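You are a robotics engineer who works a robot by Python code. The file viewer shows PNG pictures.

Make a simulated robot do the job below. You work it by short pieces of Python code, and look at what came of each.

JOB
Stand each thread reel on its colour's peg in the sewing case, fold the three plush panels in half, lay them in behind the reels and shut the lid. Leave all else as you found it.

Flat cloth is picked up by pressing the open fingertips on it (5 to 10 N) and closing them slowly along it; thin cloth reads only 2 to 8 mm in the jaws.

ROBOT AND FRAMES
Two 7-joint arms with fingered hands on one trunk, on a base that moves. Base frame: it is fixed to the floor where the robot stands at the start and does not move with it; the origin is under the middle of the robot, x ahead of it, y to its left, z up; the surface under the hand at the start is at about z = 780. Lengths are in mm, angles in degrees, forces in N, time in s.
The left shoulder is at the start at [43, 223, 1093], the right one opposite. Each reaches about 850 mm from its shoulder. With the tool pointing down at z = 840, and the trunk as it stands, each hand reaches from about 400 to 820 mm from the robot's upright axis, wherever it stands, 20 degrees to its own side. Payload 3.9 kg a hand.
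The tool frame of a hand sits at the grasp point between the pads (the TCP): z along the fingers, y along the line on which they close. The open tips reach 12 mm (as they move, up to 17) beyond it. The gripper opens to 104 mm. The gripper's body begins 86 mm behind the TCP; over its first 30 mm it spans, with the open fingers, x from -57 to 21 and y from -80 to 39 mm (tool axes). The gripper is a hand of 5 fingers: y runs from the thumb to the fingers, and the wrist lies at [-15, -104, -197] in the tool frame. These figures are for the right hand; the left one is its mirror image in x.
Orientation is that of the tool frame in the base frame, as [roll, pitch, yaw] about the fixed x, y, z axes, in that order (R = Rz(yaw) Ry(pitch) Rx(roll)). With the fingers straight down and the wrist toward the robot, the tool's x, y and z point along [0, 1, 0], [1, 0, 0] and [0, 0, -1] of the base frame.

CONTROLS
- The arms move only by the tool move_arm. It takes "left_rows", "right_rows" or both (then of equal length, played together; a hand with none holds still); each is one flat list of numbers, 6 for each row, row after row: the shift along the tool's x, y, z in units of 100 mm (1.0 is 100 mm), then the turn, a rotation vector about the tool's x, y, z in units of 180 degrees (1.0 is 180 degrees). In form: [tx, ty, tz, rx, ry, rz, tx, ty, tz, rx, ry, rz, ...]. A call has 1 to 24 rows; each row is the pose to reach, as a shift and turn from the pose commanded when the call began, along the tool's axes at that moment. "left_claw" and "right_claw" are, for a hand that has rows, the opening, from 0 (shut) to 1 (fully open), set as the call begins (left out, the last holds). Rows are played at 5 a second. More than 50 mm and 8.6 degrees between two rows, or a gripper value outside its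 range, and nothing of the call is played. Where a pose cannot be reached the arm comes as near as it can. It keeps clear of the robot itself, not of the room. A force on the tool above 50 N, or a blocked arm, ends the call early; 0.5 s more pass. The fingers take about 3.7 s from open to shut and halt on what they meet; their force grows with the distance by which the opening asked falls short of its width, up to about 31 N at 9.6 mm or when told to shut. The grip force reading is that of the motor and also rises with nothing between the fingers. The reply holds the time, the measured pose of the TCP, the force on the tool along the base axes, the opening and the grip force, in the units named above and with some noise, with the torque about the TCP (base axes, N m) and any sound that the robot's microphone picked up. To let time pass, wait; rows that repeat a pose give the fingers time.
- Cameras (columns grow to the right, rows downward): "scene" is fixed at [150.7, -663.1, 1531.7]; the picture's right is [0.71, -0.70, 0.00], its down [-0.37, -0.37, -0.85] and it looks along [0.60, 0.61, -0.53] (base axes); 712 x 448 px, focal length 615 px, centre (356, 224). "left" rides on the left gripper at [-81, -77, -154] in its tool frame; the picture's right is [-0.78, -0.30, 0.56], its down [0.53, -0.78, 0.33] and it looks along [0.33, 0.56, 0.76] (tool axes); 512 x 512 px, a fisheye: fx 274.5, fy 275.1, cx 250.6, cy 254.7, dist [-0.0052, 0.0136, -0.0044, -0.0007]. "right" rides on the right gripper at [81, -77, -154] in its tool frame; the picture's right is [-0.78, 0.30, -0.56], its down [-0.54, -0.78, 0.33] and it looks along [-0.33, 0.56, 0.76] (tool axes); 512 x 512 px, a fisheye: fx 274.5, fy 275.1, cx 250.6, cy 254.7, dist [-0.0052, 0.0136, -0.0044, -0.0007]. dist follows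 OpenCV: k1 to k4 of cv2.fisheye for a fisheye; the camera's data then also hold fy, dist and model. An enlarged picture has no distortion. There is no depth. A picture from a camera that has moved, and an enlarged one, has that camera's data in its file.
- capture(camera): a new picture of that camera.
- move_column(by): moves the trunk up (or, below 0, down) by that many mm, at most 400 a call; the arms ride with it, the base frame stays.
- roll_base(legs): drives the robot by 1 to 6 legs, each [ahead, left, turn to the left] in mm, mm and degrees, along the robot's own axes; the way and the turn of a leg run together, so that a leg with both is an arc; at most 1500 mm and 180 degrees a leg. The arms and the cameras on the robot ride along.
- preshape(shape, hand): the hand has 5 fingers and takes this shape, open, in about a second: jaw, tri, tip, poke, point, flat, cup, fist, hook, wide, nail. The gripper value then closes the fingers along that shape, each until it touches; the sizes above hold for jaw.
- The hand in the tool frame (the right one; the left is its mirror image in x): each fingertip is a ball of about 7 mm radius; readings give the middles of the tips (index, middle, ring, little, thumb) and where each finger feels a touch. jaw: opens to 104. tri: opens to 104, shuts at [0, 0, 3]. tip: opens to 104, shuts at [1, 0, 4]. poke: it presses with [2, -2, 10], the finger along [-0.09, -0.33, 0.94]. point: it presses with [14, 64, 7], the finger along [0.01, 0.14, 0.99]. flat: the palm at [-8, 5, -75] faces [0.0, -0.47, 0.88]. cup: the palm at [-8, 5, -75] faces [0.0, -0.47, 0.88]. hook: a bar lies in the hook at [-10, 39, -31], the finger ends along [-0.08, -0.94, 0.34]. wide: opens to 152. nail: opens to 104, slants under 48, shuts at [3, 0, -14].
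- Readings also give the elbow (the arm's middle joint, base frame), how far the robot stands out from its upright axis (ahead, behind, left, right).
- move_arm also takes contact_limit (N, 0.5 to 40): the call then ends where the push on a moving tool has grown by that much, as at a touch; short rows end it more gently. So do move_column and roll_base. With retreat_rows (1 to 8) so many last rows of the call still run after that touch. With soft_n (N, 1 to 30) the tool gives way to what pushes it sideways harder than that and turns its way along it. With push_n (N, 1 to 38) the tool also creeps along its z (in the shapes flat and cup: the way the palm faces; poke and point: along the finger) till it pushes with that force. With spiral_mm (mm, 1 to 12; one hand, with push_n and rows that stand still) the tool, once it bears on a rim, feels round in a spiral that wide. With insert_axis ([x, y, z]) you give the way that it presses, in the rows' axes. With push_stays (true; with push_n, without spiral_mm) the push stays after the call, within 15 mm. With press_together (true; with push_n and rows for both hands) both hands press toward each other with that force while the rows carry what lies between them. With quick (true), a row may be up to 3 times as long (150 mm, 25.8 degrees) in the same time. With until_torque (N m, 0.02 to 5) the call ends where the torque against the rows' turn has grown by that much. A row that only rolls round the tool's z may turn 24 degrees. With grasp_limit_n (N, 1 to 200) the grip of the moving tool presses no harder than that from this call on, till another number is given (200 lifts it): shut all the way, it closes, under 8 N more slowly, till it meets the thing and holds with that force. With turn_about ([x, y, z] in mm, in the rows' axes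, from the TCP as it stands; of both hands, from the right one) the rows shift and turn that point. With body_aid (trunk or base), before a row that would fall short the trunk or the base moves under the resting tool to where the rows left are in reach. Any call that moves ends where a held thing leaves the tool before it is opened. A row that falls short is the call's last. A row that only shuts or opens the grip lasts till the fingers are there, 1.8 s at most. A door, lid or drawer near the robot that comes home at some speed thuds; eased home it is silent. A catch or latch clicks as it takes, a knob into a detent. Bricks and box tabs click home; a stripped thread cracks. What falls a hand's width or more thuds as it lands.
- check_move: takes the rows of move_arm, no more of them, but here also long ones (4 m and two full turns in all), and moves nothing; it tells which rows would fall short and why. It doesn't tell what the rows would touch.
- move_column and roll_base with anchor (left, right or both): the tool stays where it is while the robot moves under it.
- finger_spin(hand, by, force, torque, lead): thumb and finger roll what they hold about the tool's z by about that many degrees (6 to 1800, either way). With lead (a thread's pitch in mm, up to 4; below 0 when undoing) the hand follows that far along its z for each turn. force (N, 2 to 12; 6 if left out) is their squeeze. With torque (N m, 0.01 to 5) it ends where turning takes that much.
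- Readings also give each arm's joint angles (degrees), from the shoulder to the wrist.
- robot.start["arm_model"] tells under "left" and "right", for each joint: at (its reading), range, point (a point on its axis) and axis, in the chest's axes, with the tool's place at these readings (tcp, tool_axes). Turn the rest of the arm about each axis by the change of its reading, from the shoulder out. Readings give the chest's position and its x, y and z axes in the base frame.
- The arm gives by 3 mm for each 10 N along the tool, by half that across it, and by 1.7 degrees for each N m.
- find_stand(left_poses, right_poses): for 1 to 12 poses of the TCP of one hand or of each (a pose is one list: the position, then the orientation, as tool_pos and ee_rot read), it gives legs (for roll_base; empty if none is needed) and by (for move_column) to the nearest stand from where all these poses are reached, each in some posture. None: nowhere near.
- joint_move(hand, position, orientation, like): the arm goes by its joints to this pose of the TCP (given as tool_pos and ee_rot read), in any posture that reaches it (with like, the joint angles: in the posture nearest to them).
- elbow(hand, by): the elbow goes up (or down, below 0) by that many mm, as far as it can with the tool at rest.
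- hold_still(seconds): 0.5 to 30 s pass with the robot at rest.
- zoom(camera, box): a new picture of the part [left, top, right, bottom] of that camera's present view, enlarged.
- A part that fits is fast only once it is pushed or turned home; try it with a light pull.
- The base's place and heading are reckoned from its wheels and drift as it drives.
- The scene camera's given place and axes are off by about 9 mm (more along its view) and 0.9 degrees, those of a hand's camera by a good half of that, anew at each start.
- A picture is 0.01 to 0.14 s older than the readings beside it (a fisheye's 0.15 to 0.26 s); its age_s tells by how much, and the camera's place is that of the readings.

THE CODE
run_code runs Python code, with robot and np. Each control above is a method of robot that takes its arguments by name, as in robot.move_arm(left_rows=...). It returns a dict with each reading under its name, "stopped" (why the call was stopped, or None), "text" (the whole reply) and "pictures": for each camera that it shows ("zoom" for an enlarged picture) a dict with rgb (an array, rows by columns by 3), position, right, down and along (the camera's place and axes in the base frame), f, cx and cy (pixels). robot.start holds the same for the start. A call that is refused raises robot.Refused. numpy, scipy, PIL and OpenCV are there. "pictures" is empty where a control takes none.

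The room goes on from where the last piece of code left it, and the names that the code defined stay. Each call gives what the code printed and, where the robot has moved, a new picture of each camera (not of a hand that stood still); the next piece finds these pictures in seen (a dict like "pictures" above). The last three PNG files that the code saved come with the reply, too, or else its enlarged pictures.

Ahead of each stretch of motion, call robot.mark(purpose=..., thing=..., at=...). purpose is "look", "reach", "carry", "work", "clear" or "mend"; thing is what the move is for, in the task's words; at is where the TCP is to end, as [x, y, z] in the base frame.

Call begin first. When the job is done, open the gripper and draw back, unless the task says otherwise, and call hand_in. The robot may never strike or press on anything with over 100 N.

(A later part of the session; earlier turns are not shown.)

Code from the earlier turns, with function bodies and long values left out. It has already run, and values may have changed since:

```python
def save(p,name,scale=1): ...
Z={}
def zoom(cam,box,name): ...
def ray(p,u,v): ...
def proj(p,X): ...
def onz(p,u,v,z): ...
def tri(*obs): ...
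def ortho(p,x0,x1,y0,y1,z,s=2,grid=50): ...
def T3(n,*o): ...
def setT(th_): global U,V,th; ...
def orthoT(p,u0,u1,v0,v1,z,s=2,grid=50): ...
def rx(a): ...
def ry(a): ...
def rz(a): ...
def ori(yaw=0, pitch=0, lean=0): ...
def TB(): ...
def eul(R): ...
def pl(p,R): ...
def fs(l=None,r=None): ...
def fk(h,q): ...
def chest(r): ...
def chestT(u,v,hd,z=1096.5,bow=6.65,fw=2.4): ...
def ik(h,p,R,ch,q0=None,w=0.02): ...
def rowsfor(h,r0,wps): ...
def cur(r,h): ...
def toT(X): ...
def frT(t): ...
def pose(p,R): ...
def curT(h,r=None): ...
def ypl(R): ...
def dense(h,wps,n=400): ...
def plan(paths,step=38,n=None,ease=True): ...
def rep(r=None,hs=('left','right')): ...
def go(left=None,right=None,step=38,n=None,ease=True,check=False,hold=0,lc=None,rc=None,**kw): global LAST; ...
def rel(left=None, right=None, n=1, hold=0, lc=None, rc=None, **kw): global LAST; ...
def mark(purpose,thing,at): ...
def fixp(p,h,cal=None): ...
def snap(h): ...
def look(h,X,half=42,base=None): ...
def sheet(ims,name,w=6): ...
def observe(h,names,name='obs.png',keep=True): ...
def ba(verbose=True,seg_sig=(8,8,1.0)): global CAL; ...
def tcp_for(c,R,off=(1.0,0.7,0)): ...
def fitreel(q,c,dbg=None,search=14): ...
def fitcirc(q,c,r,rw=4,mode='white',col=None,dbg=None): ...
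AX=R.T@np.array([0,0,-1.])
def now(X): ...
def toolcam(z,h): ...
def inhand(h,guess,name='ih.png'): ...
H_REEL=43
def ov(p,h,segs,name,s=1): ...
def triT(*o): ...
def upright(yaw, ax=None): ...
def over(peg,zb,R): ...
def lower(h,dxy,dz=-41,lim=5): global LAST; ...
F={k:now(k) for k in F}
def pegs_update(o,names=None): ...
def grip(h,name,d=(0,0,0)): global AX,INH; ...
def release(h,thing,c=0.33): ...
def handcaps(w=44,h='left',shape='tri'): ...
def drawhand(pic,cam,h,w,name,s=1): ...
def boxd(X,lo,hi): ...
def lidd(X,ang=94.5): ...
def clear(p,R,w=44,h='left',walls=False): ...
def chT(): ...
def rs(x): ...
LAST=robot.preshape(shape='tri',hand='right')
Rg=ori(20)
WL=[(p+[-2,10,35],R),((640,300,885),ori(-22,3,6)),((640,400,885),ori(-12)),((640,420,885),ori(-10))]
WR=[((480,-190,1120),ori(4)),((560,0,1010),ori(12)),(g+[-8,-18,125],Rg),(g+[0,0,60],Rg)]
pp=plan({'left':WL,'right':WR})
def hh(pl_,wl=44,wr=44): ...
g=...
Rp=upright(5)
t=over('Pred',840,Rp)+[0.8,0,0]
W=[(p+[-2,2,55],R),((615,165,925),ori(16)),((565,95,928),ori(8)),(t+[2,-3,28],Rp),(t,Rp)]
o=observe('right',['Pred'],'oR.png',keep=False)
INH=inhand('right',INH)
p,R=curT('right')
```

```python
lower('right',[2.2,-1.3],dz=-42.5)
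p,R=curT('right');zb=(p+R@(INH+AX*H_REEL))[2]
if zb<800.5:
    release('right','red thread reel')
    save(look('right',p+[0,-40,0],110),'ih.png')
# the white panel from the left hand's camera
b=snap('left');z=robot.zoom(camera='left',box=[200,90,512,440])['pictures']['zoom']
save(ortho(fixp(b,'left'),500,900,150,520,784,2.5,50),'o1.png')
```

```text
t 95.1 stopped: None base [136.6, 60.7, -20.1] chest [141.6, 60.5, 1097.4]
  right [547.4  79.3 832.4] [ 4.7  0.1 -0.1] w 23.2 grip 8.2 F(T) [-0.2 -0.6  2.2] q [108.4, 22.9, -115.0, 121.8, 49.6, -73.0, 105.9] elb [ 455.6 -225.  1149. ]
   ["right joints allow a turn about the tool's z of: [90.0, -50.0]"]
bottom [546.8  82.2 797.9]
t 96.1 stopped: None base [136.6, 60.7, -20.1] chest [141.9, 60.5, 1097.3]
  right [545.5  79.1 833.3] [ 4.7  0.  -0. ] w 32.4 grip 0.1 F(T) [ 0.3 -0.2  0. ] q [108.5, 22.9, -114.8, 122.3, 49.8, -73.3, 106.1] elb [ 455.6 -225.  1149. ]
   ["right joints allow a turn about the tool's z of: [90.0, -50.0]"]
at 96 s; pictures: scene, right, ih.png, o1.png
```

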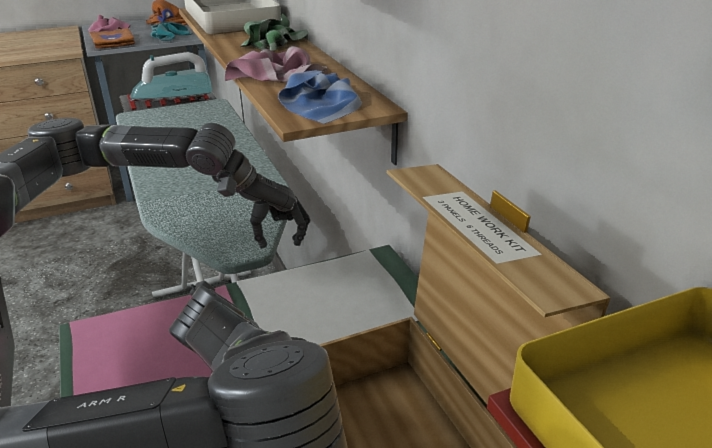

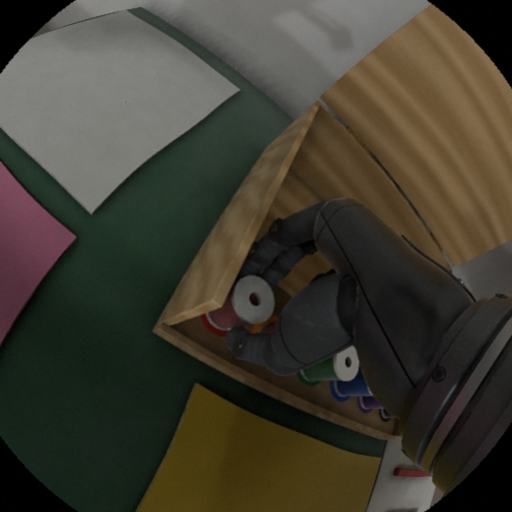

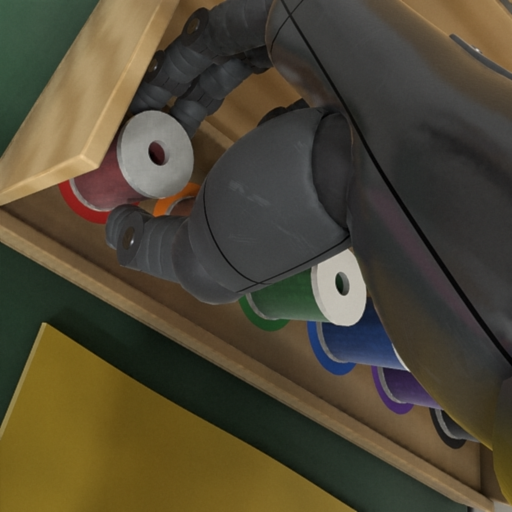

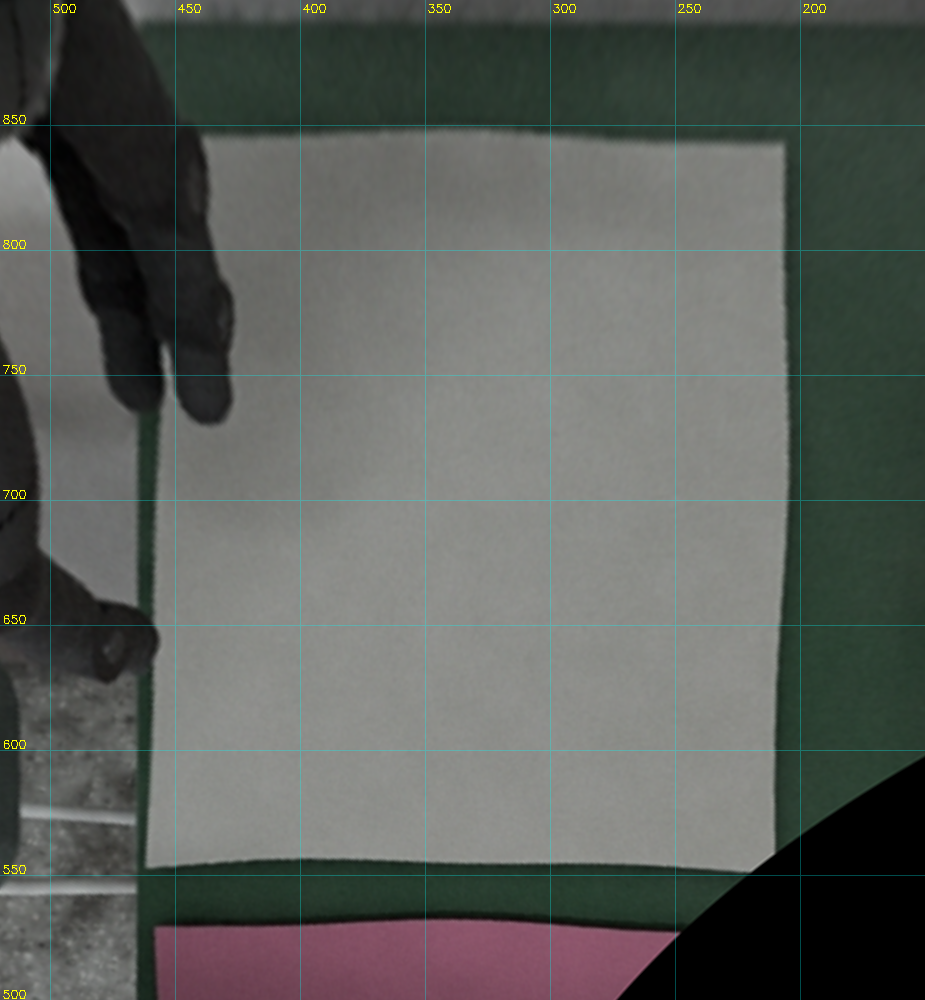

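```python
S=172;YW=14;LN=4
def duo(u,v,z,pitch=1.0,S_=None,yw=None,rot=0):
    S_=S_ or S;yw=YW if yw is None else yw;Q=rz(rot);c=np.array([u,v,z],float)
    return (c+Q@[0,S_/2,0],Q@ry(-pitch)@ori(-yw,0,LN)),(c+Q@[0,-S_/2,0],Q@ry(-pitch)@ori(yw,0,-LN))
def duos(*ws,**k):
    a=[duo(*w,**k) for w in ws];return dict(left=[x[0] for x in a],right=[x[1] for x in a])
def shelfd(p,R,w=44):
    C=handcaps(w);X=p+C[:,:3]@R.T;return round(float((boxd(X,[662,428,1072],[925,1300,1096])-C[:,3]).min()))
l,r=duo(699,333,806)
pL,RL=curT('left');pR,RR=curT('right')
WL=[(pL+[3,0,-3],RL),(pL+[8,0,-6],RL),(pL+[30,0,-15],l[1]),(l[0]+[0,0,40],l[1]),l]
WR=[(pR+[0,-1,16],RR),(pR+[0,-3,75],RR),((615,175,915),ori(10)),(r[0]+[-10,-5,55],r[1]),r]
pp=plan({'left':WL,'right':WR});print(hh(pp,55,55));print([min(clear(a,b,50,'right',True).values()) for a,b in pp['right']])
go(left=WL,right=WR,check=True)
ex=duos((699,333,795),(680,315,880),(610,250,1010),(600,-49,1010),(700,-49,960,20),(740,-49,900,32),(650,-49,815,12))
go(left=WL+ex['left'],right=WR+ex['right'],check=True)
for (a,A),(b,B) in zip(ex['left'],ex['right']):print(a,shelfd(a,A),clear(a,A,8,'left',True),clear(b,B,8,'right',True))
```

```text
[168, 170, 171, 147, 112, 86, 61, 38, 26, 21, 20]
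[11, 21, 25, 22, 33, 57, 77, 83, 63, 29, 10]
11 rows; every row is in reach
left fingertips at the last pose, as now bent (base frame): [[818.0, 119.0, 803.0], [828.0, 134.0, 802.0], [807.0, 172.0, 860.0], [813.0, 184.0, 865.0], [771.0, 163.0, 802.0]]
right fingertips at the last pose, as now bent (base frame): [[761.0, -11.0, 803.0], [758.0, -27.0, 802.0], [728.0, -46.0, 868.0], [726.0, -58.0, 873.0], [711.0, -14.0, 803.0]]
36 rows; every row is in reach
left fingertips at the last pose, as now bent (base frame): [[640.0, -222.0, 817.0], [650.0, -207.0, 816.0], [619.0, -165.0, 867.0], [623.0, -154.0, 873.0], [593.0, -179.0, 805.0]]
right fingertips at the last pose, as now bent (base frame): [[581.0, -351.0, 816.0], [579.0, -368.0, 815.0], [537.0, -382.0, 876.0], [533.0, -394.0, 881.0], [532.0, -355.0, 806.0]]
[699. 419. 795.] 55 {'lid': 280, 'wall': 169, 'table': -1, 'L': 238, 'R': 558, 'B': 278, 'div': 266} {'lid': 81, 'wall': 169, 'table': -1, 'L': 67, 'R': 369, 'B': 78, 'div': 123}
[680. 401. 880.] 21 {'lid': 260, 'wall': 188, 'table': 84, 'L': 260, 'R': 558, 'B': 266, 'div': 295} {'lid': 81, 'wall': 188, 'table': 84, 'L': 78, 'R': 383, 'B': 92, 'div': 144}
[ 610.  336. 1010.] 39 {'lid': 217, 'wall': 258, 'table': 214, 'L': 235, 'R': 542, 'B': 276, 'div': 276} {'lid': 70, 'wall': 258, 'table': 214, 'L': 124, 'R': 370, 'B': 186, 'div': 181}
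[ 600.   37. 1010.] 332 {'lid': 78, 'wall': 268, 'table': 214, 'L': 135, 'R': 260, 'B': 189, 'div': 174} {'lid': 78, 'wall': 268, 'table': 214, 'L': 260, 'R': 135, 'B': 189, 'div': 174}
[700.  37. 960.] 310 {'lid': 50, 'wall': 185, 'table': 162, 'L': 95, 'R': 241, 'B': 87, 'div': 159} {'lid': 50, 'wall': 185, 'table': 162, 'L': 241, 'R': 95, 'B': 87, 'div': 159}
[740.  37. 900.] 310 {'lid': 11, 'wall': 154, 'table': 100, 'L': 61, 'R': 200, 'B': 18, 'div': 120} {'lid': 11, 'wall': 154, 'table': 100, 'L': 200, 'R': 61, 'B': 18, 'div': 120}
[650.  37. 815.] 329 {'lid': 85, 'wall': 228, 'table': 18, 'L': 22, 'R': 185, 'B': 77, 'div': 22} {'lid': 85, 'wall': 228, 'table': 18, 'L': 185, 'R': 22, 'B': 77, 'div': 22}
at 96 s; pictures: scene
```

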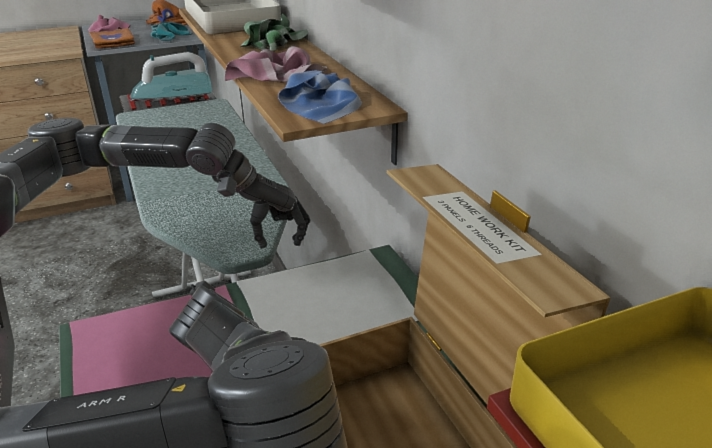

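```python
mark('reach','white plush panel',[699,333,795])
l,r=duo(699,333,801)
WL[-1]=l;WR[-1]=r
go(left=WL,right=WR,lc=0.56,rc=0.56,step=36)
def tq():
    for h in ('left','right'):
        p,R=curT(h);print(h,'torque tool',(R.T@(np.array(LAST[h+'_ft_torque'])@TB())*1000).round(0),'tips',LAST[h+'_fingertips'][0],LAST[h+'_fingertips'][1],LAST[h+'_fingertips'][4])
tq()
rel(left=[0,0,0],right=[0,0,0],n=6,push_n=7)
tq()
```

```text
t 99.1 stopped: None base [136.6, 60.7, -20.1] chest [142.7, 61.1, 1097.7]
  left [698.9 418.7 800.1] [-13.9   0.8   3.5] w 58.3 grip 0.1 F(T) [-0.3 -0.3  0. ] q [75.0, 58.6, -76.8, 89.2, 69.1, -47.6, 21.5] elb [ 328.9  602.  1029. ]
  right [698.5 246.9 801.4] [14.2  0.9 -3.9] w 58.1 grip 0.1 F(T) [-0.4 -0.1  0. ] q [89.3, -2.4, -97.9, 66.2, 52.6, -58.3, 69.1] elb [ 475.4  -81.  1050. ]
   ["left joints allow a turn about the tool's z of: [90.0, -160.0]", "right joints allow a turn about the tool's z of: [50.0, -80.0]"]
left torque tool [-37.  37. -27.] tips [-9.0, 35.9, 4.2] [9.7, 36.3, 3.9] [-0.8, -36.8, 3.1]
right torque tool [-40.   4.  -3.] tips [9.6, 35.5, 3.8] [-8.3, 35.9, 3.6] [0.3, -37.1, 3.3]
t 100.5 stopped: None base [136.6, 60.7, -20.1] chest [140.9, 61.1, 1098.0]
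  left [699.4 418.9 794.2] [-13.8   0.9   3.3] w 58.9 grip 0.0 F(T) [-0.3  1.3  7.1] q [74.2, 58.1, -76.8, 88.4, 68.7, -46.8, 21.4] elb [ 329.6  600.1 1026. ]
  right [699.4 247.6 793.9] [14.2  1.  -4. ] w 58.1 grip 0.1 F(T) [ 0.6 -1.1  8.2] q [88.3, -3.0, -98.2, 64.8, 52.0, -57.4, 68.8] elb [ 474.   -77.2 1045. ]
   ["left joints allow a turn about the tool's z of: [90.0, -160.0]", "right joints allow a turn about the tool's z of: [50.0, -80.0]"]
left torque tool [117.  52. -56.] tips [-7.8, 35.9, 4.7] [9.7, 36.3, 3.9] [0.8, -38.5, 2.5]
right torque tool [145. -47.  19.] tips [9.6, 35.5, 3.8] [-9.7, 35.9, 3.4] [0.3, -37.1, 3.3]
at 101 s; pictures: scene, right, left
```

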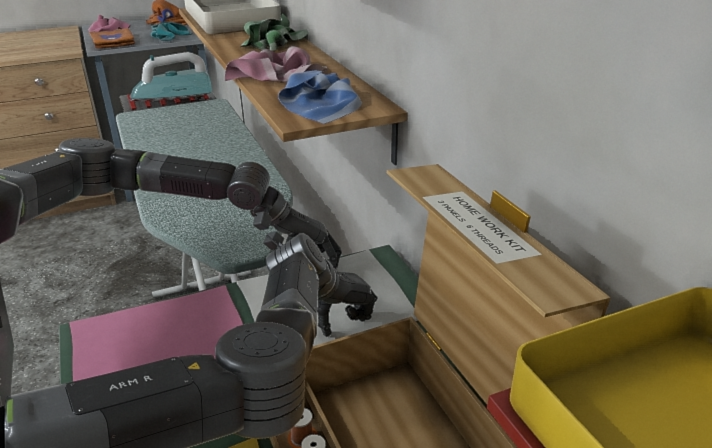

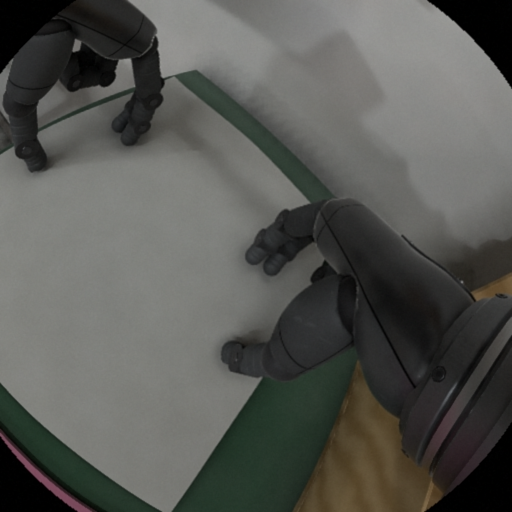

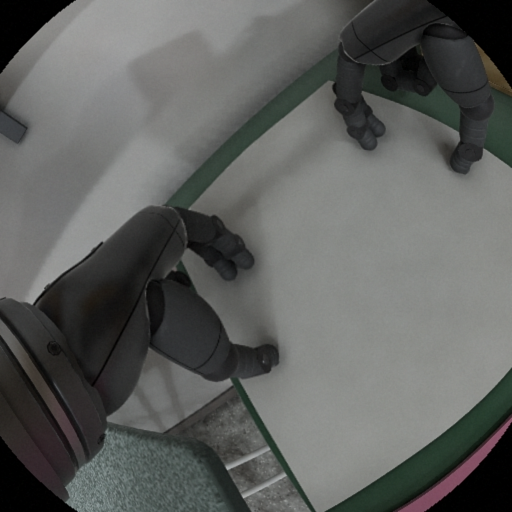

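```python
row=[0,0,0,0.8/180,0,0]
LAST=robot.move_arm(left_rows=row*4,right_rows=row*4,push_n=7);rep();tq()
```

```text
t 101.9 stopped: None base [136.6, 60.7, -20.1] chest [141.3, 61.4, 1097.8]
  left [699.5 419.1 794.1] [-13.6   0.6   3.7] w 57.0 grip 0.0 F(T) [-0.6  1.6  5.9] q [74.3, 58.0, -76.7, 88.2, 69.3, -47.1, 21.2] elb [ 330.6  600.5 1026. ]
  right [699.2 248.  793.9] [14.2  0.5 -3.9] w 51.3 grip 2.1 F(T) [0.4 0.  6.5] q [88.4, -3.1, -97.9, 64.3, 52.7, -57.6, 68.0] elb [ 473.6  -76.3 1045. ]
   ["left joints allow a turn about the tool's z of: [90.0, -150.0]", "right joints allow a turn about the tool's z of: [50.0, -70.0]"]
left torque tool [-81.  78. -14.] tips [-9.3, 36.2, 3.7] [9.7, 36.3, 3.9] [-0.2, -35.9, 3.0]
right torque tool [ 61.  -6. -16.] tips [8.0, 32.2, 4.4] [-9.5, 31.9, 3.1] [-0.2, -34.2, 2.7]
at 102 s; pictures: scene, right
```

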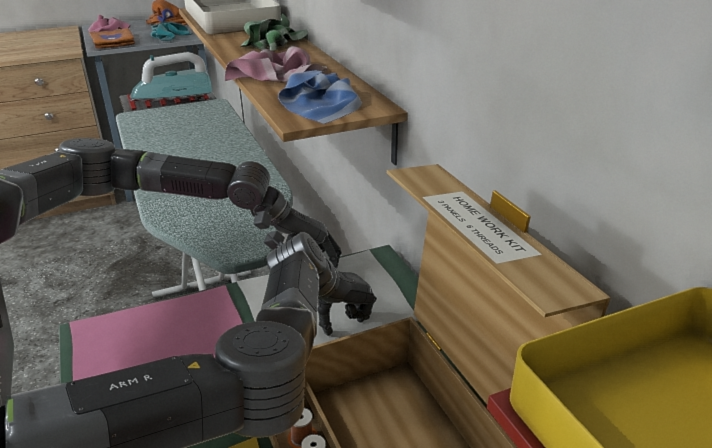

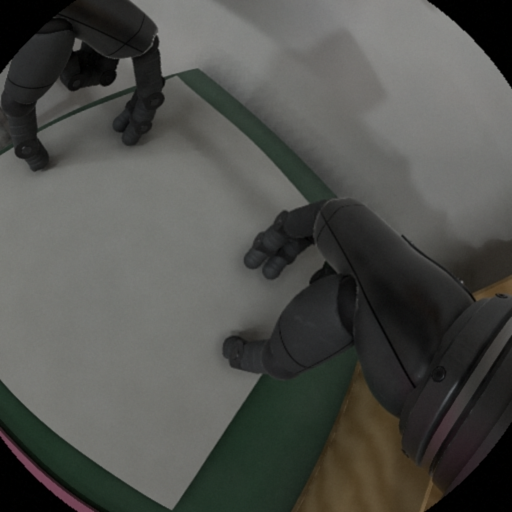

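```python
mark('work','white plush panel',[699,333,794])
rel(left=[0,0,0],right=[0,0,0],n=12,push_n=7,lc=0.0,rc=0.0,grasp_limit_n=200)
tq()
bl=snap('left');br=snap('right')
save(np.hstack([ortho(fixp(bl,'left'),500,900,150,520,784,1.6,50),ortho(fixp(br,'right'),500,900,150,520,784,1.6,50)]),'o1.png')
```

```text
t 107.4 stopped: None base [136.6, 60.7, -20.1] chest [140.6, 61.7, 1097.9]
  left [698.9 417.9 793.8] [-13.7   0.4   3.8] w 0.3 grip 31.4 F(T) [-2.3  0.2  7. ] q [74.3, 57.8, -76.6, 87.9, 69.5, -47.3, 20.9] elb [ 331.3  598.6 1026. ]
  right [697.9 249.8 796.5] [14.3  0.6 -4.2] w 0.3 grip 31.0 F(T) [-1.5  2.8  7.3] q [88.4, -3.1, -97.6, 64.6, 52.7, -57.6, 68.0] elb [ 473.6  -76.3 1045. ]
   ["left joints allow a turn about the tool's z of: [90.0, -150.0]", "right joints allow a turn about the tool's z of: [50.0, -80.0]"]
left torque tool [51. 38. 17.] tips [-8.2, -1.8, 1.7] [10.0, -0.3, -0.4] [-1.4, -15.0, 1.4]
right torque tool [-36. 115. -31.] tips [10.2, 8.7, 5.1] [-9.2, 7.9, 4.5] [2.5, -6.9, 1.4]
at 107 s; pictures: scene, right, left, o1.png
```

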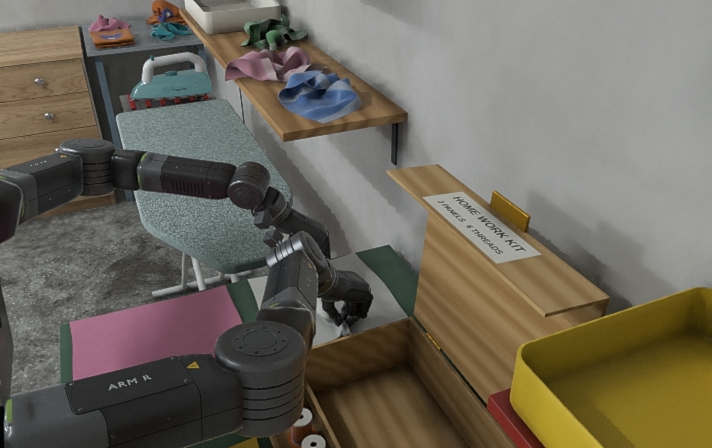

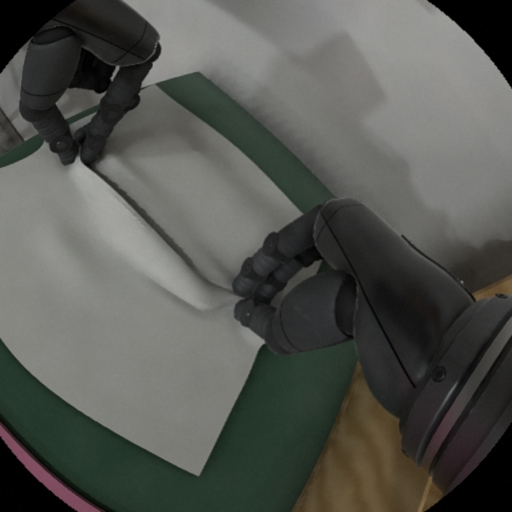

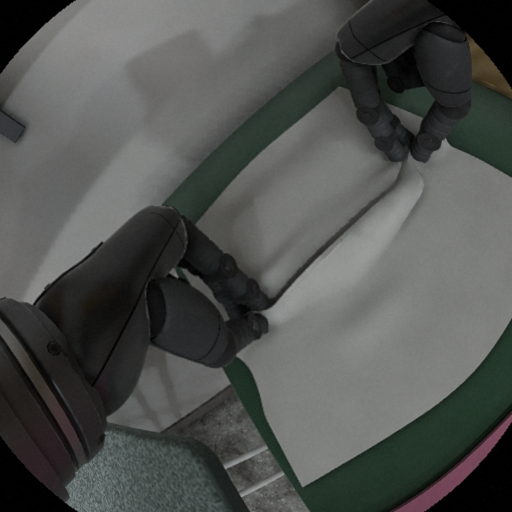

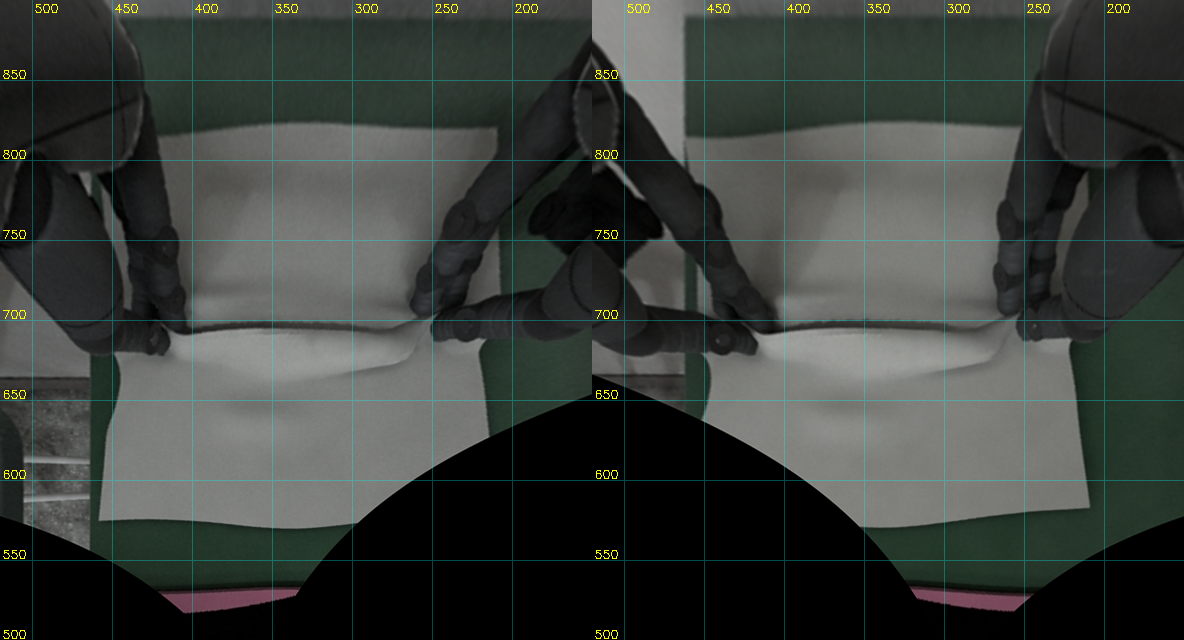

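```python
mark('work','white plush panel',[640,275,945])
pL,RL=curT('left');pR,RR=curT('right')
def both(*ds):
    pL,RL=curT('left');pR,RR=curT('right')
    return dict(left=[(pL+d,RL) for d in ds],right=[(pR+d,RR) for d in ds])
W=both([0,0,30],[-18,-15,90],[-55,-50,150])
print([shelfd(a,b,8) for a,b in plan(W,step=20)['left']])
go(**W,step=20,hold=2)
Z['hl']=snap('left');Z['hr']=snap('right')
zoom('scene',[200,200,440,400],'s1');
```

```text
[45, 31, 22, 19, 18, 16, 12, 7, 6, 7]
t 109.9 stopped: None base [136.6, 60.7, -20.1] chest [142.2, 60.9, 1098.6]
  left [644.  368.2 939.4] [-13.7   0.3   3.8] w 0.0 grip 30.6 F(T) [-0.2 -1.   0. ] q [87.7, 62.1, -71.2, 107.5, 72.5, -68.1, 33.9] elb [ 321.6  613.1 1075. ]
  right [644.7 199.2 943.5] [14.   0.4 -3.9] w 0.0 grip 30.8 F(T) [ 0.2  1.  -0.2] q [99.3, 9.7, -85.5, 90.0, 59.5, -77.1, 70.1] elb [ 477.6 -149.6 1113. ]
   ["left joints allow a turn about the tool's z of: [170.0, -160.0]", "right joints allow a turn about the tool's z of: [90.0, -120.0]"]
s1 (448, 712, 3) {'position': array([ 150.7, -663.1, 1531.7]), 'right': array([ 0.7, -0.7,  0. ]), 'down': array([-0.4, -0.4, -0.9]), 'along': array([ 0.6,  0.6, -0.5]), 'f': 1378.6, 'cx': 436.6, 'cy': 53.8, 'age_s': 0.073}
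at 110 s; pictures: scene, right, left, s1.png
```

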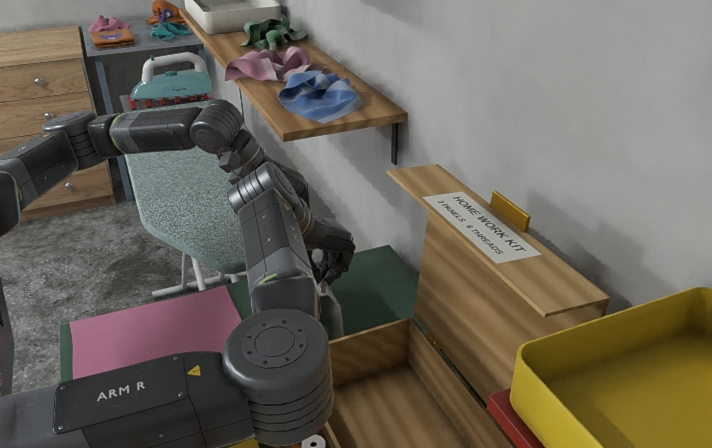

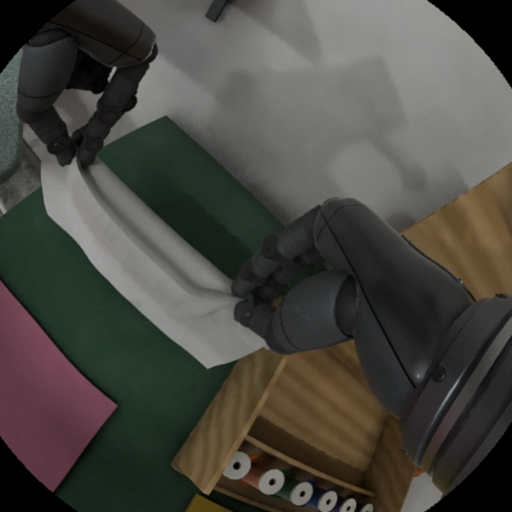

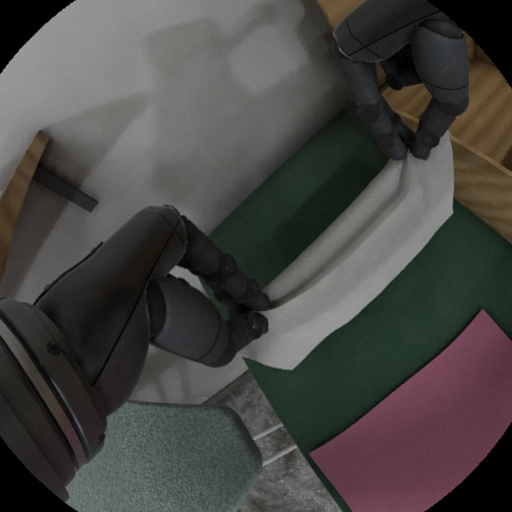

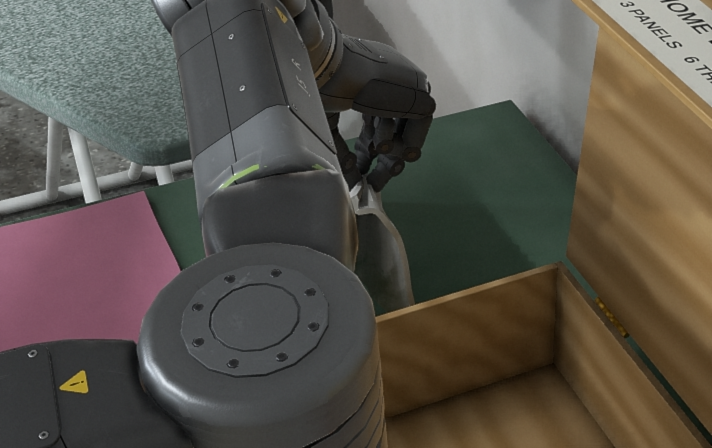

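```python
print('near-left corner',triT(('hr','right',46,212),('hl','left',292,369)))
print('near-right corner',triT(('hr','right',208,367),('hl','left',452,212)))
zoom('left',[220,120,480,380],'k1');zoom('right',[20,120,290,390],'k2')
save(Z['k1'],'k1.png',1.6);save(Z['k2'],'k2.png',1.6)
zoom('scene',[290,260,370,350],'s1');
```

```text
near-left corner (array([617. , 402.5, 825.9]), [0.4, 0.4])
near-right corner (array([619.7, 162. , 822.7]), [0.7, 0.7])
k1 (512, 512, 3) {'position': array([ 623.5,  101.2, 1098.2]), 'right': array([-0.7, -0.5, -0.5]), 'down': array([-0.4,  0.9, -0.4]), 'along': array([ 0.6, -0.1, -0.8]), 'f': 365.9, 'cx': 49.8, 'cy': 267.3, 'age_s': 0.185}
k2 (512, 512, 3) {'position': array([ 599.9,   35.9, 1101.5]), 'right': array([ 0.2, -0.8,  0.5]), 'down': array([-0.8, -0.4, -0.4]), 'along': array([ 0.5, -0.3, -0.8]), 'f': 347.8, 'cx': 447.7, 'cy': 255.0, 'age_s': 0.157}
s1 (448, 712, 3) {'position': array([ 150.7, -663.1, 1531.7]), 'right': array([ 0.7, -0.7,  0. ]), 'down': array([-0.4, -0.4, -0.9]), 'along': array([ 0.6,  0.6, -0.5]), 'f': 3063.5, 'cx': 485.4, 'cy': -179.2, 'age_s': 0.115}
at 112 s; pictures: k1.png, k2.png, s1.png
```

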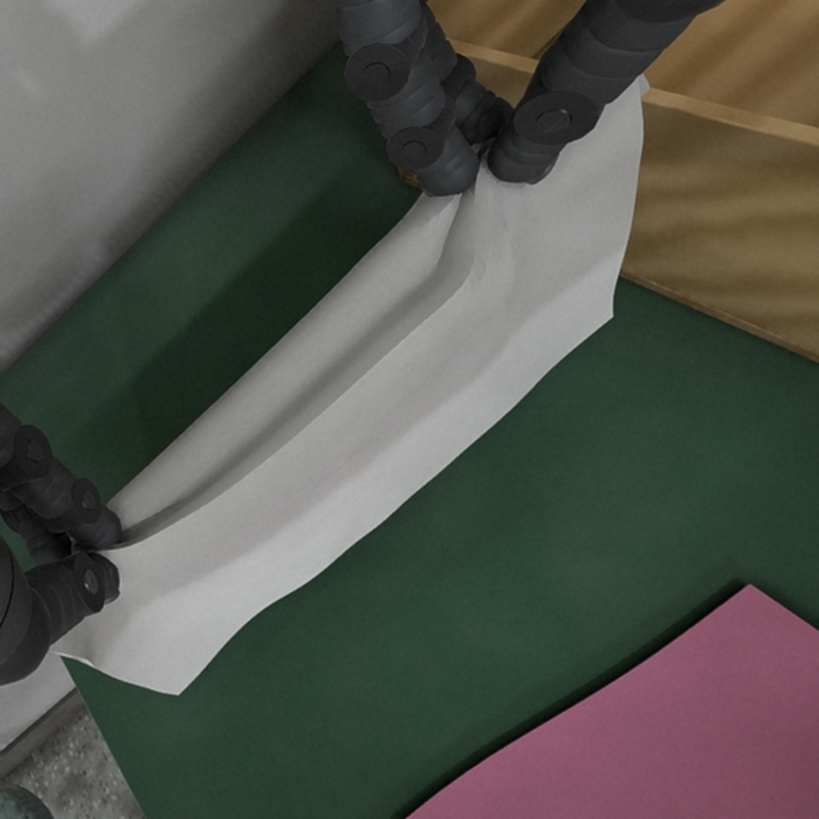

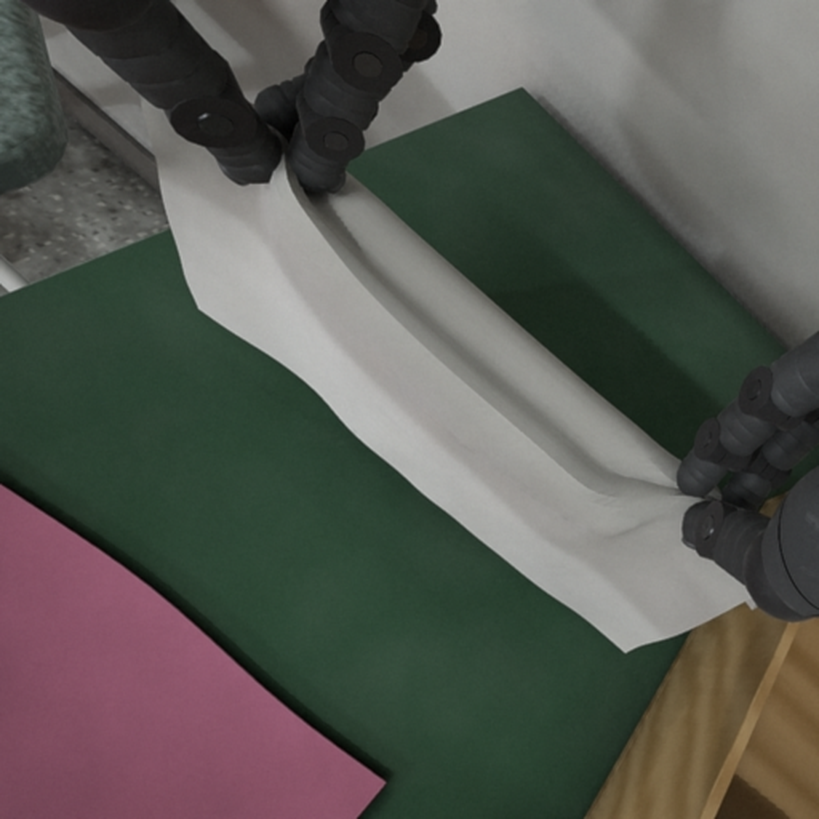

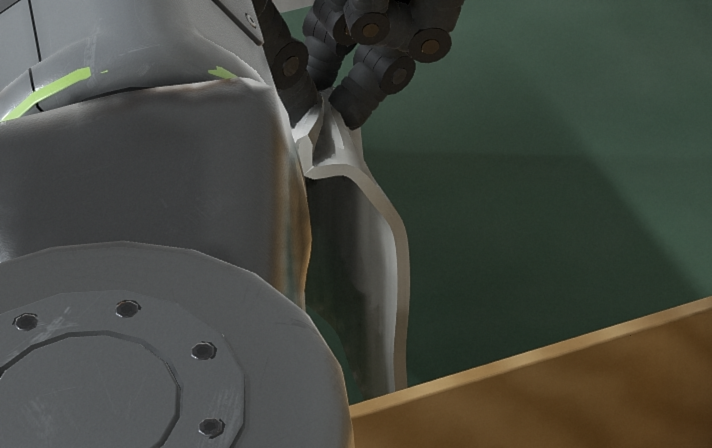

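```python
def held_path(*ws):
    # ws: (u,v,z,pitch) of the middle between the hands; keeps the present hold
    pL,RL=curT('left');pR,RR=curT('right');m=(pL+pR)/2;pit0=(ypl(RL)[1]+ypl(RR)[1])/2;out=dict(left=[],right=[])
    for w in ws:
        Q=rz(w[4] if len(w)>4 else 0)@ry(-(w[3]-pit0))
        out['left'].append((np.array(w[:3])+Q@(pL-m),Q@RL));out['right'].append((np.array(w[:3])+Q@(pR-m),Q@RR))
    return out
VC=-48
W1=held_path((605,245,1005,0),(550,110,1018,0),(505,-25,1005,0),(495,VC,945,0))
W2=held_path((540,VC,925,0),(600,VC,895,3),(660,VC,850,10),(700,VC,820,16),(722,VC,808,18))
go(left=W1['left']+W2['left'],right=W1['right']+W2['right'],check=True)
print([shelfd(a,b,8) for a,b in plan(W1,step=30)['left']][:6])
for (a,A),(b,B) in zip(W1['left']+W2['left'],W1['right']+W2['right']):print(a,clear(a,A,4,'left',True),clear(b,B,4,'right',True))
print(clear(a,A,36,'left',True))
```

```text
20 rows; every row is in reach
left fingertips at the last pose, as now bent (base frame): [[679.0, -228.0, 801.0], [689.0, -214.0, 806.0], [679.0, -189.0, 866.0], [684.0, -177.0, 872.0], [673.0, -215.0, 799.0]]
right fingertips at the last pose, as now bent (base frame): [[634.0, -372.0, 808.0], [632.0, -391.0, 808.0], [600.0, -403.0, 871.0], [596.0, -414.0, 876.0], [618.0, -378.0, 806.0]]
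[10, 21, 41, 63, 90, 121]
[ 604.6  329.5 1003. ] {'lid': 214, 'wall': 262, 'table': 207, 'L': 227, 'R': 534, 'B': 272, 'div': 266} {'lid': 74, 'wall': 262, 'table': 211, 'L': 120, 'R': 366, 'B': 188, 'div': 178}
[ 549.6  194.5 1016. ] {'lid': 149, 'wall': 317, 'table': 220, 'L': 141, 'R': 408, 'B': 248, 'div': 195} {'lid': 120, 'wall': 317, 'table': 224, 'L': 148, 'R': 258, 'B': 236, 'div': 183}
[ 504.6   59.5 1003. ] {'lid': 169, 'wall': 362, 'table': 207, 'L': 119, 'R': 277, 'B': 267, 'div': 175} {'lid': 167, 'wall': 362, 'table': 211, 'L': 236, 'R': 146, 'B': 269, 'div': 179}
[494.6  36.5 943. ] {'lid': 202, 'wall': 372, 'table': 147, 'L': 82, 'R': 235, 'B': 246, 'div': 125} {'lid': 199, 'wall': 372, 'table': 151, 'L': 234, 'R': 87, 'B': 247, 'div': 128}
[539.6  36.5 923. ] {'lid': 177, 'wall': 327, 'table': 127, 'L': 71, 'R': 231, 'B': 196, 'div': 89} {'lid': 174, 'wall': 327, 'table': 131, 'L': 230, 'R': 75, 'B': 197, 'div': 93}
[599.7  36.5 892.9] {'lid': 130, 'wall': 271, 'table': 97, 'L': 61, 'R': 227, 'B': 132, 'div': 57} {'lid': 130, 'wall': 271, 'table': 102, 'L': 226, 'R': 64, 'B': 133, 'div': 61}
[660.   36.5 847.9] {'lid': 73, 'wall': 217, 'table': 51, 'L': 31, 'R': 201, 'B': 67, 'div': 56} {'lid': 73, 'wall': 217, 'table': 56, 'L': 202, 'R': 35, 'B': 68, 'div': 59}
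[700.2  36.5 817.9] {'lid': 38, 'wall': 182, 'table': 21, 'L': 24, 'R': 182, 'B': 31, 'div': 56} {'lid': 38, 'wall': 182, 'table': 25, 'L': 182, 'R': 27, 'B': 31, 'div': 58}
[722.3  36.5 805.9] {'lid': 23, 'wall': 161, 'table': 8, 'L': 20, 'R': 176, 'B': 10, 'div': 61} {'lid': 22, 'wall': 162, 'table': 12, 'L': 176, 'R': 23, 'B': 11, 'div': 64}
{'lid': 19, 'wall': 155, 'table': 4, 'L': 20, 'R': 176, 'B': 4, 'div': 60}
at 112 s; pictures: scene
```

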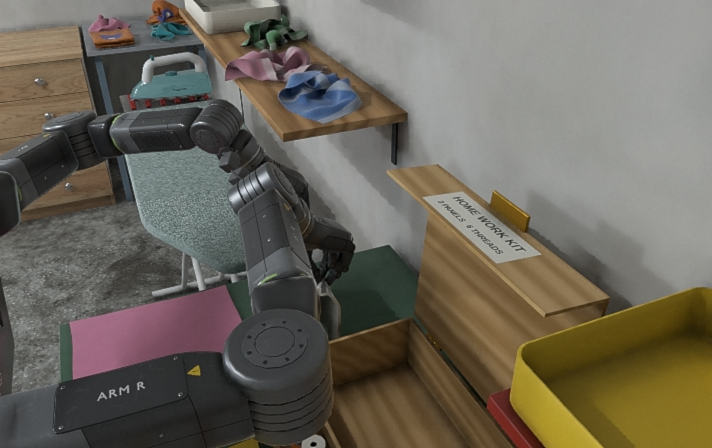

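```python
mark('carry','white plush panel',[720,VC,815])
go(**W1,step=28,hold=1)
```

```text
t 116.6 stopped: None base [136.6, 60.7, -20.1] chest [140.0, 57.8, 1098.1]
  left [494.   37.1 942.5] [-13.7  -0.1   3.8] w 0.0 grip 31.2 F(T) [-0.1 -1.7  0.2] q [98.8, 12.2, -83.0, 120.5, 58.5, -94.2, 93.1] elb [ 476.4  381.7 1110. ]
  right [ 496.  -132.6  948.1] [14.1 -0.3 -4. ] w 0.0 grip 31.2 F(T) [ 0.1  1.7 -0.3] q [92.6, 78.7, -73.3, 137.9, 74.8, -71.1, 49.1] elb [ 233.6 -430.8 1094. ]
   ["left joints allow a turn about the tool's z of: [240.0, -100.0]", "right joints allow a turn about the tool's z of: [140.0, -220.0]"]
at 117 s; pictures: scene, right, left
```

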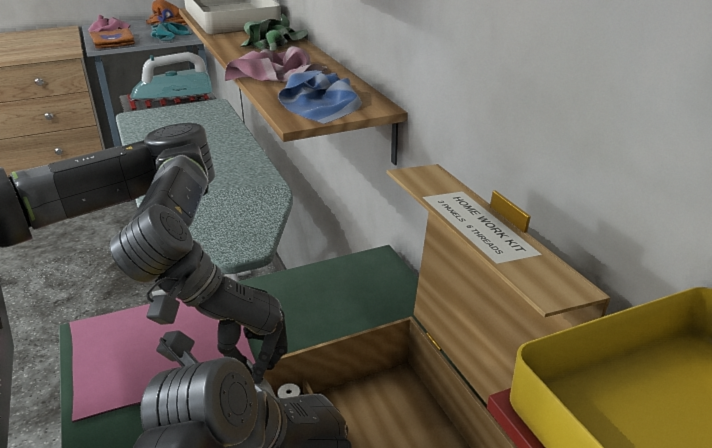

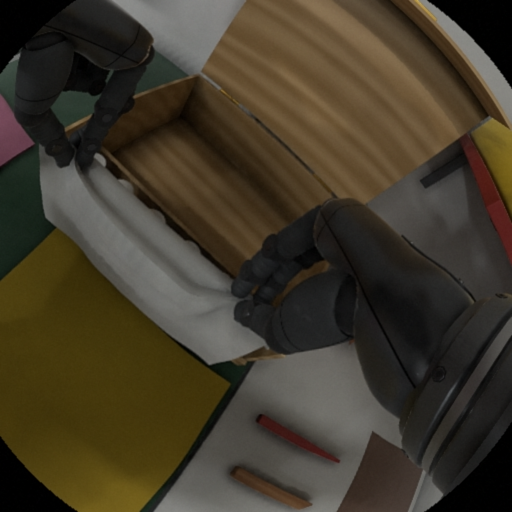

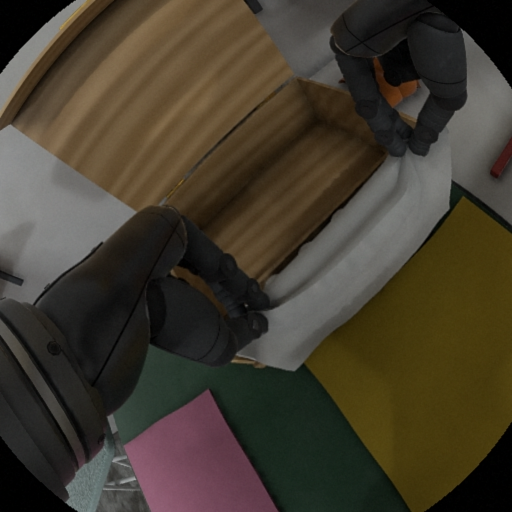

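```python
W2=held_path((540,VC,925,0),(600,VC,895,3),(660,VC,852,10),(700,VC,826,16),(721,VC,815,18))
go(**W2,step=20,hold=1)
def caseview(name='o1.png',z=795):
    bl=snap('left');br=snap('right')
    save(np.hstack([ortho(fixp(bl,'left'),480,800,-240,140,z,2,50),ortho(fixp(br,'right'),480,800,-240,140,z,2,50)]),name)
caseview()
```

```text
t 121.2 stopped: None base [136.6, 60.7, -20.1] chest [141.2, 57.4, 1097.6]
  left [720.7  36.4 812.1] [-14.5  17.4  -0.6] w 0.0 grip 30.7 F(T) [-0.2 -1.4  0.6] q [85.3, 10.4, -97.1, 83.6, 25.0, -60.3, 80.4] elb [ 471.4  372.3 1028. ]
  right [ 721.  -133.9  818.8] [14.7 17.3  0.6] w 0.0 grip 30.8 F(T) [-0.1  0.8 -0.1] q [75.7, 56.2, -82.8, 99.2, 37.5, -38.0, 49.9] elb [ 337.6 -374.9 1026. ]
   ["left joints allow a turn about the tool's z of: [40.0, -90.0]", "right joints allow a turn about the tool's z of: [160.0, -20.0]"]
at 121 s; pictures: scene, right, left, o1.png
```

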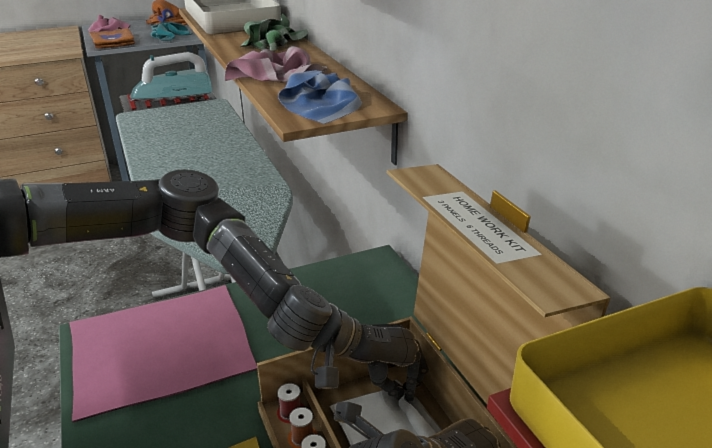

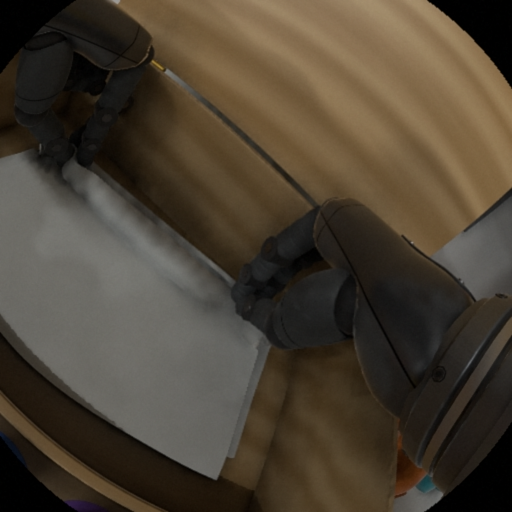

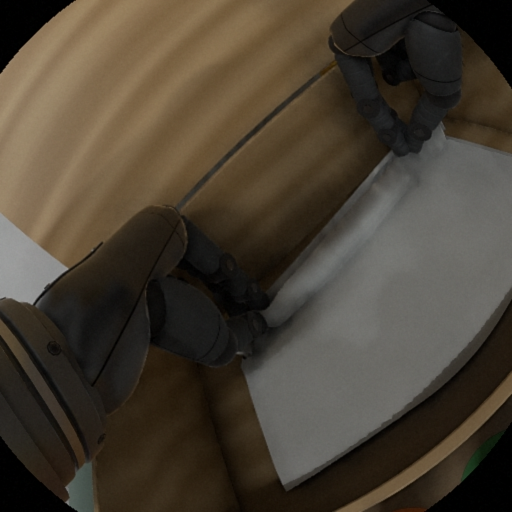

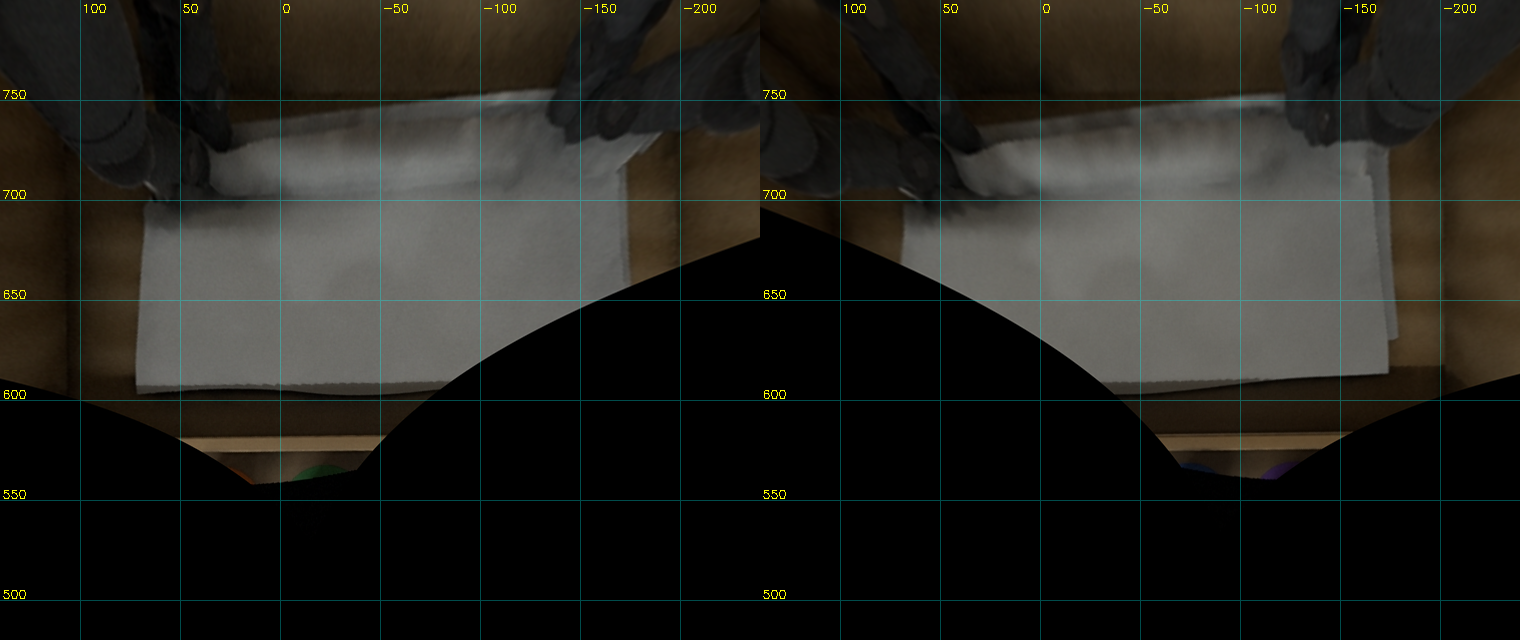

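```python
mark('clear','white plush panel',[660,VC,930])
rel(left=[-3,0,3],right=[-3,0,2],n=3,hold=3,lc=0.33,rc=0.33)
W=held_path((708,VC,850,16),(660,VC,925,8))
go(**W,step=25,hold=1)
caseview()
```

```text
t 122.6 stopped: None base [136.5, 60.7, -20.1] chest [140.7, 57.7, 1097.6]
  left [716.9  37.  814.4] [-14.4  17.5  -0.7] w 34.3 grip 0.0 F(T) [-3.1  0.6 -1.3] q [85.4, 10.7, -97.0, 84.6, 24.9, -61.2, 80.7] elb [ 472.   373.6 1028. ]
  right [ 717.9 -133.7  821.2] [14.7 17.4  0.7] w 35.4 grip 0.0 F(T) [-1.1 -0.6 -0.2] q [75.7, 56.7, -82.6, 100.0, 37.2, -38.5, 50.2] elb [ 336.1 -376.5 1026. ]
   ["left joints allow a turn about the tool's z of: [40.0, -90.0]", "right joints allow a turn about the tool's z of: [150.0, -20.0]"]
t 124.4 stopped: None base [136.5, 60.7, -20.1] chest [141.2, 57.4, 1097.5]
  left [659.8  37.3 921.8] [-14.1   8.5   1.6] w 34.3 grip 0.2 F(T) [-0.1 -0.3 -0.1] q [96.9, 13.3, -88.9, 96.0, 47.5, -74.6, 74.9] elb [ 476.2  388.  1096. ]
  right [ 661.  -133.3  927.7] [14.4  8.5 -1.8] w 35.1 grip 0.2 F(T) [ 0.2 -0.2 -0.3] q [89.6, 62.4, -78.6, 110.9, 62.4, -58.1, 40.8] elb [ 319.3 -394.5 1077. ]
   ["left joints allow a turn about the tool's z of: [140.0, -110.0]", "right joints allow a turn about the tool's z of: [140.0, -190.0]"]
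at 124 s; pictures: scene, right, left, o1.png
```

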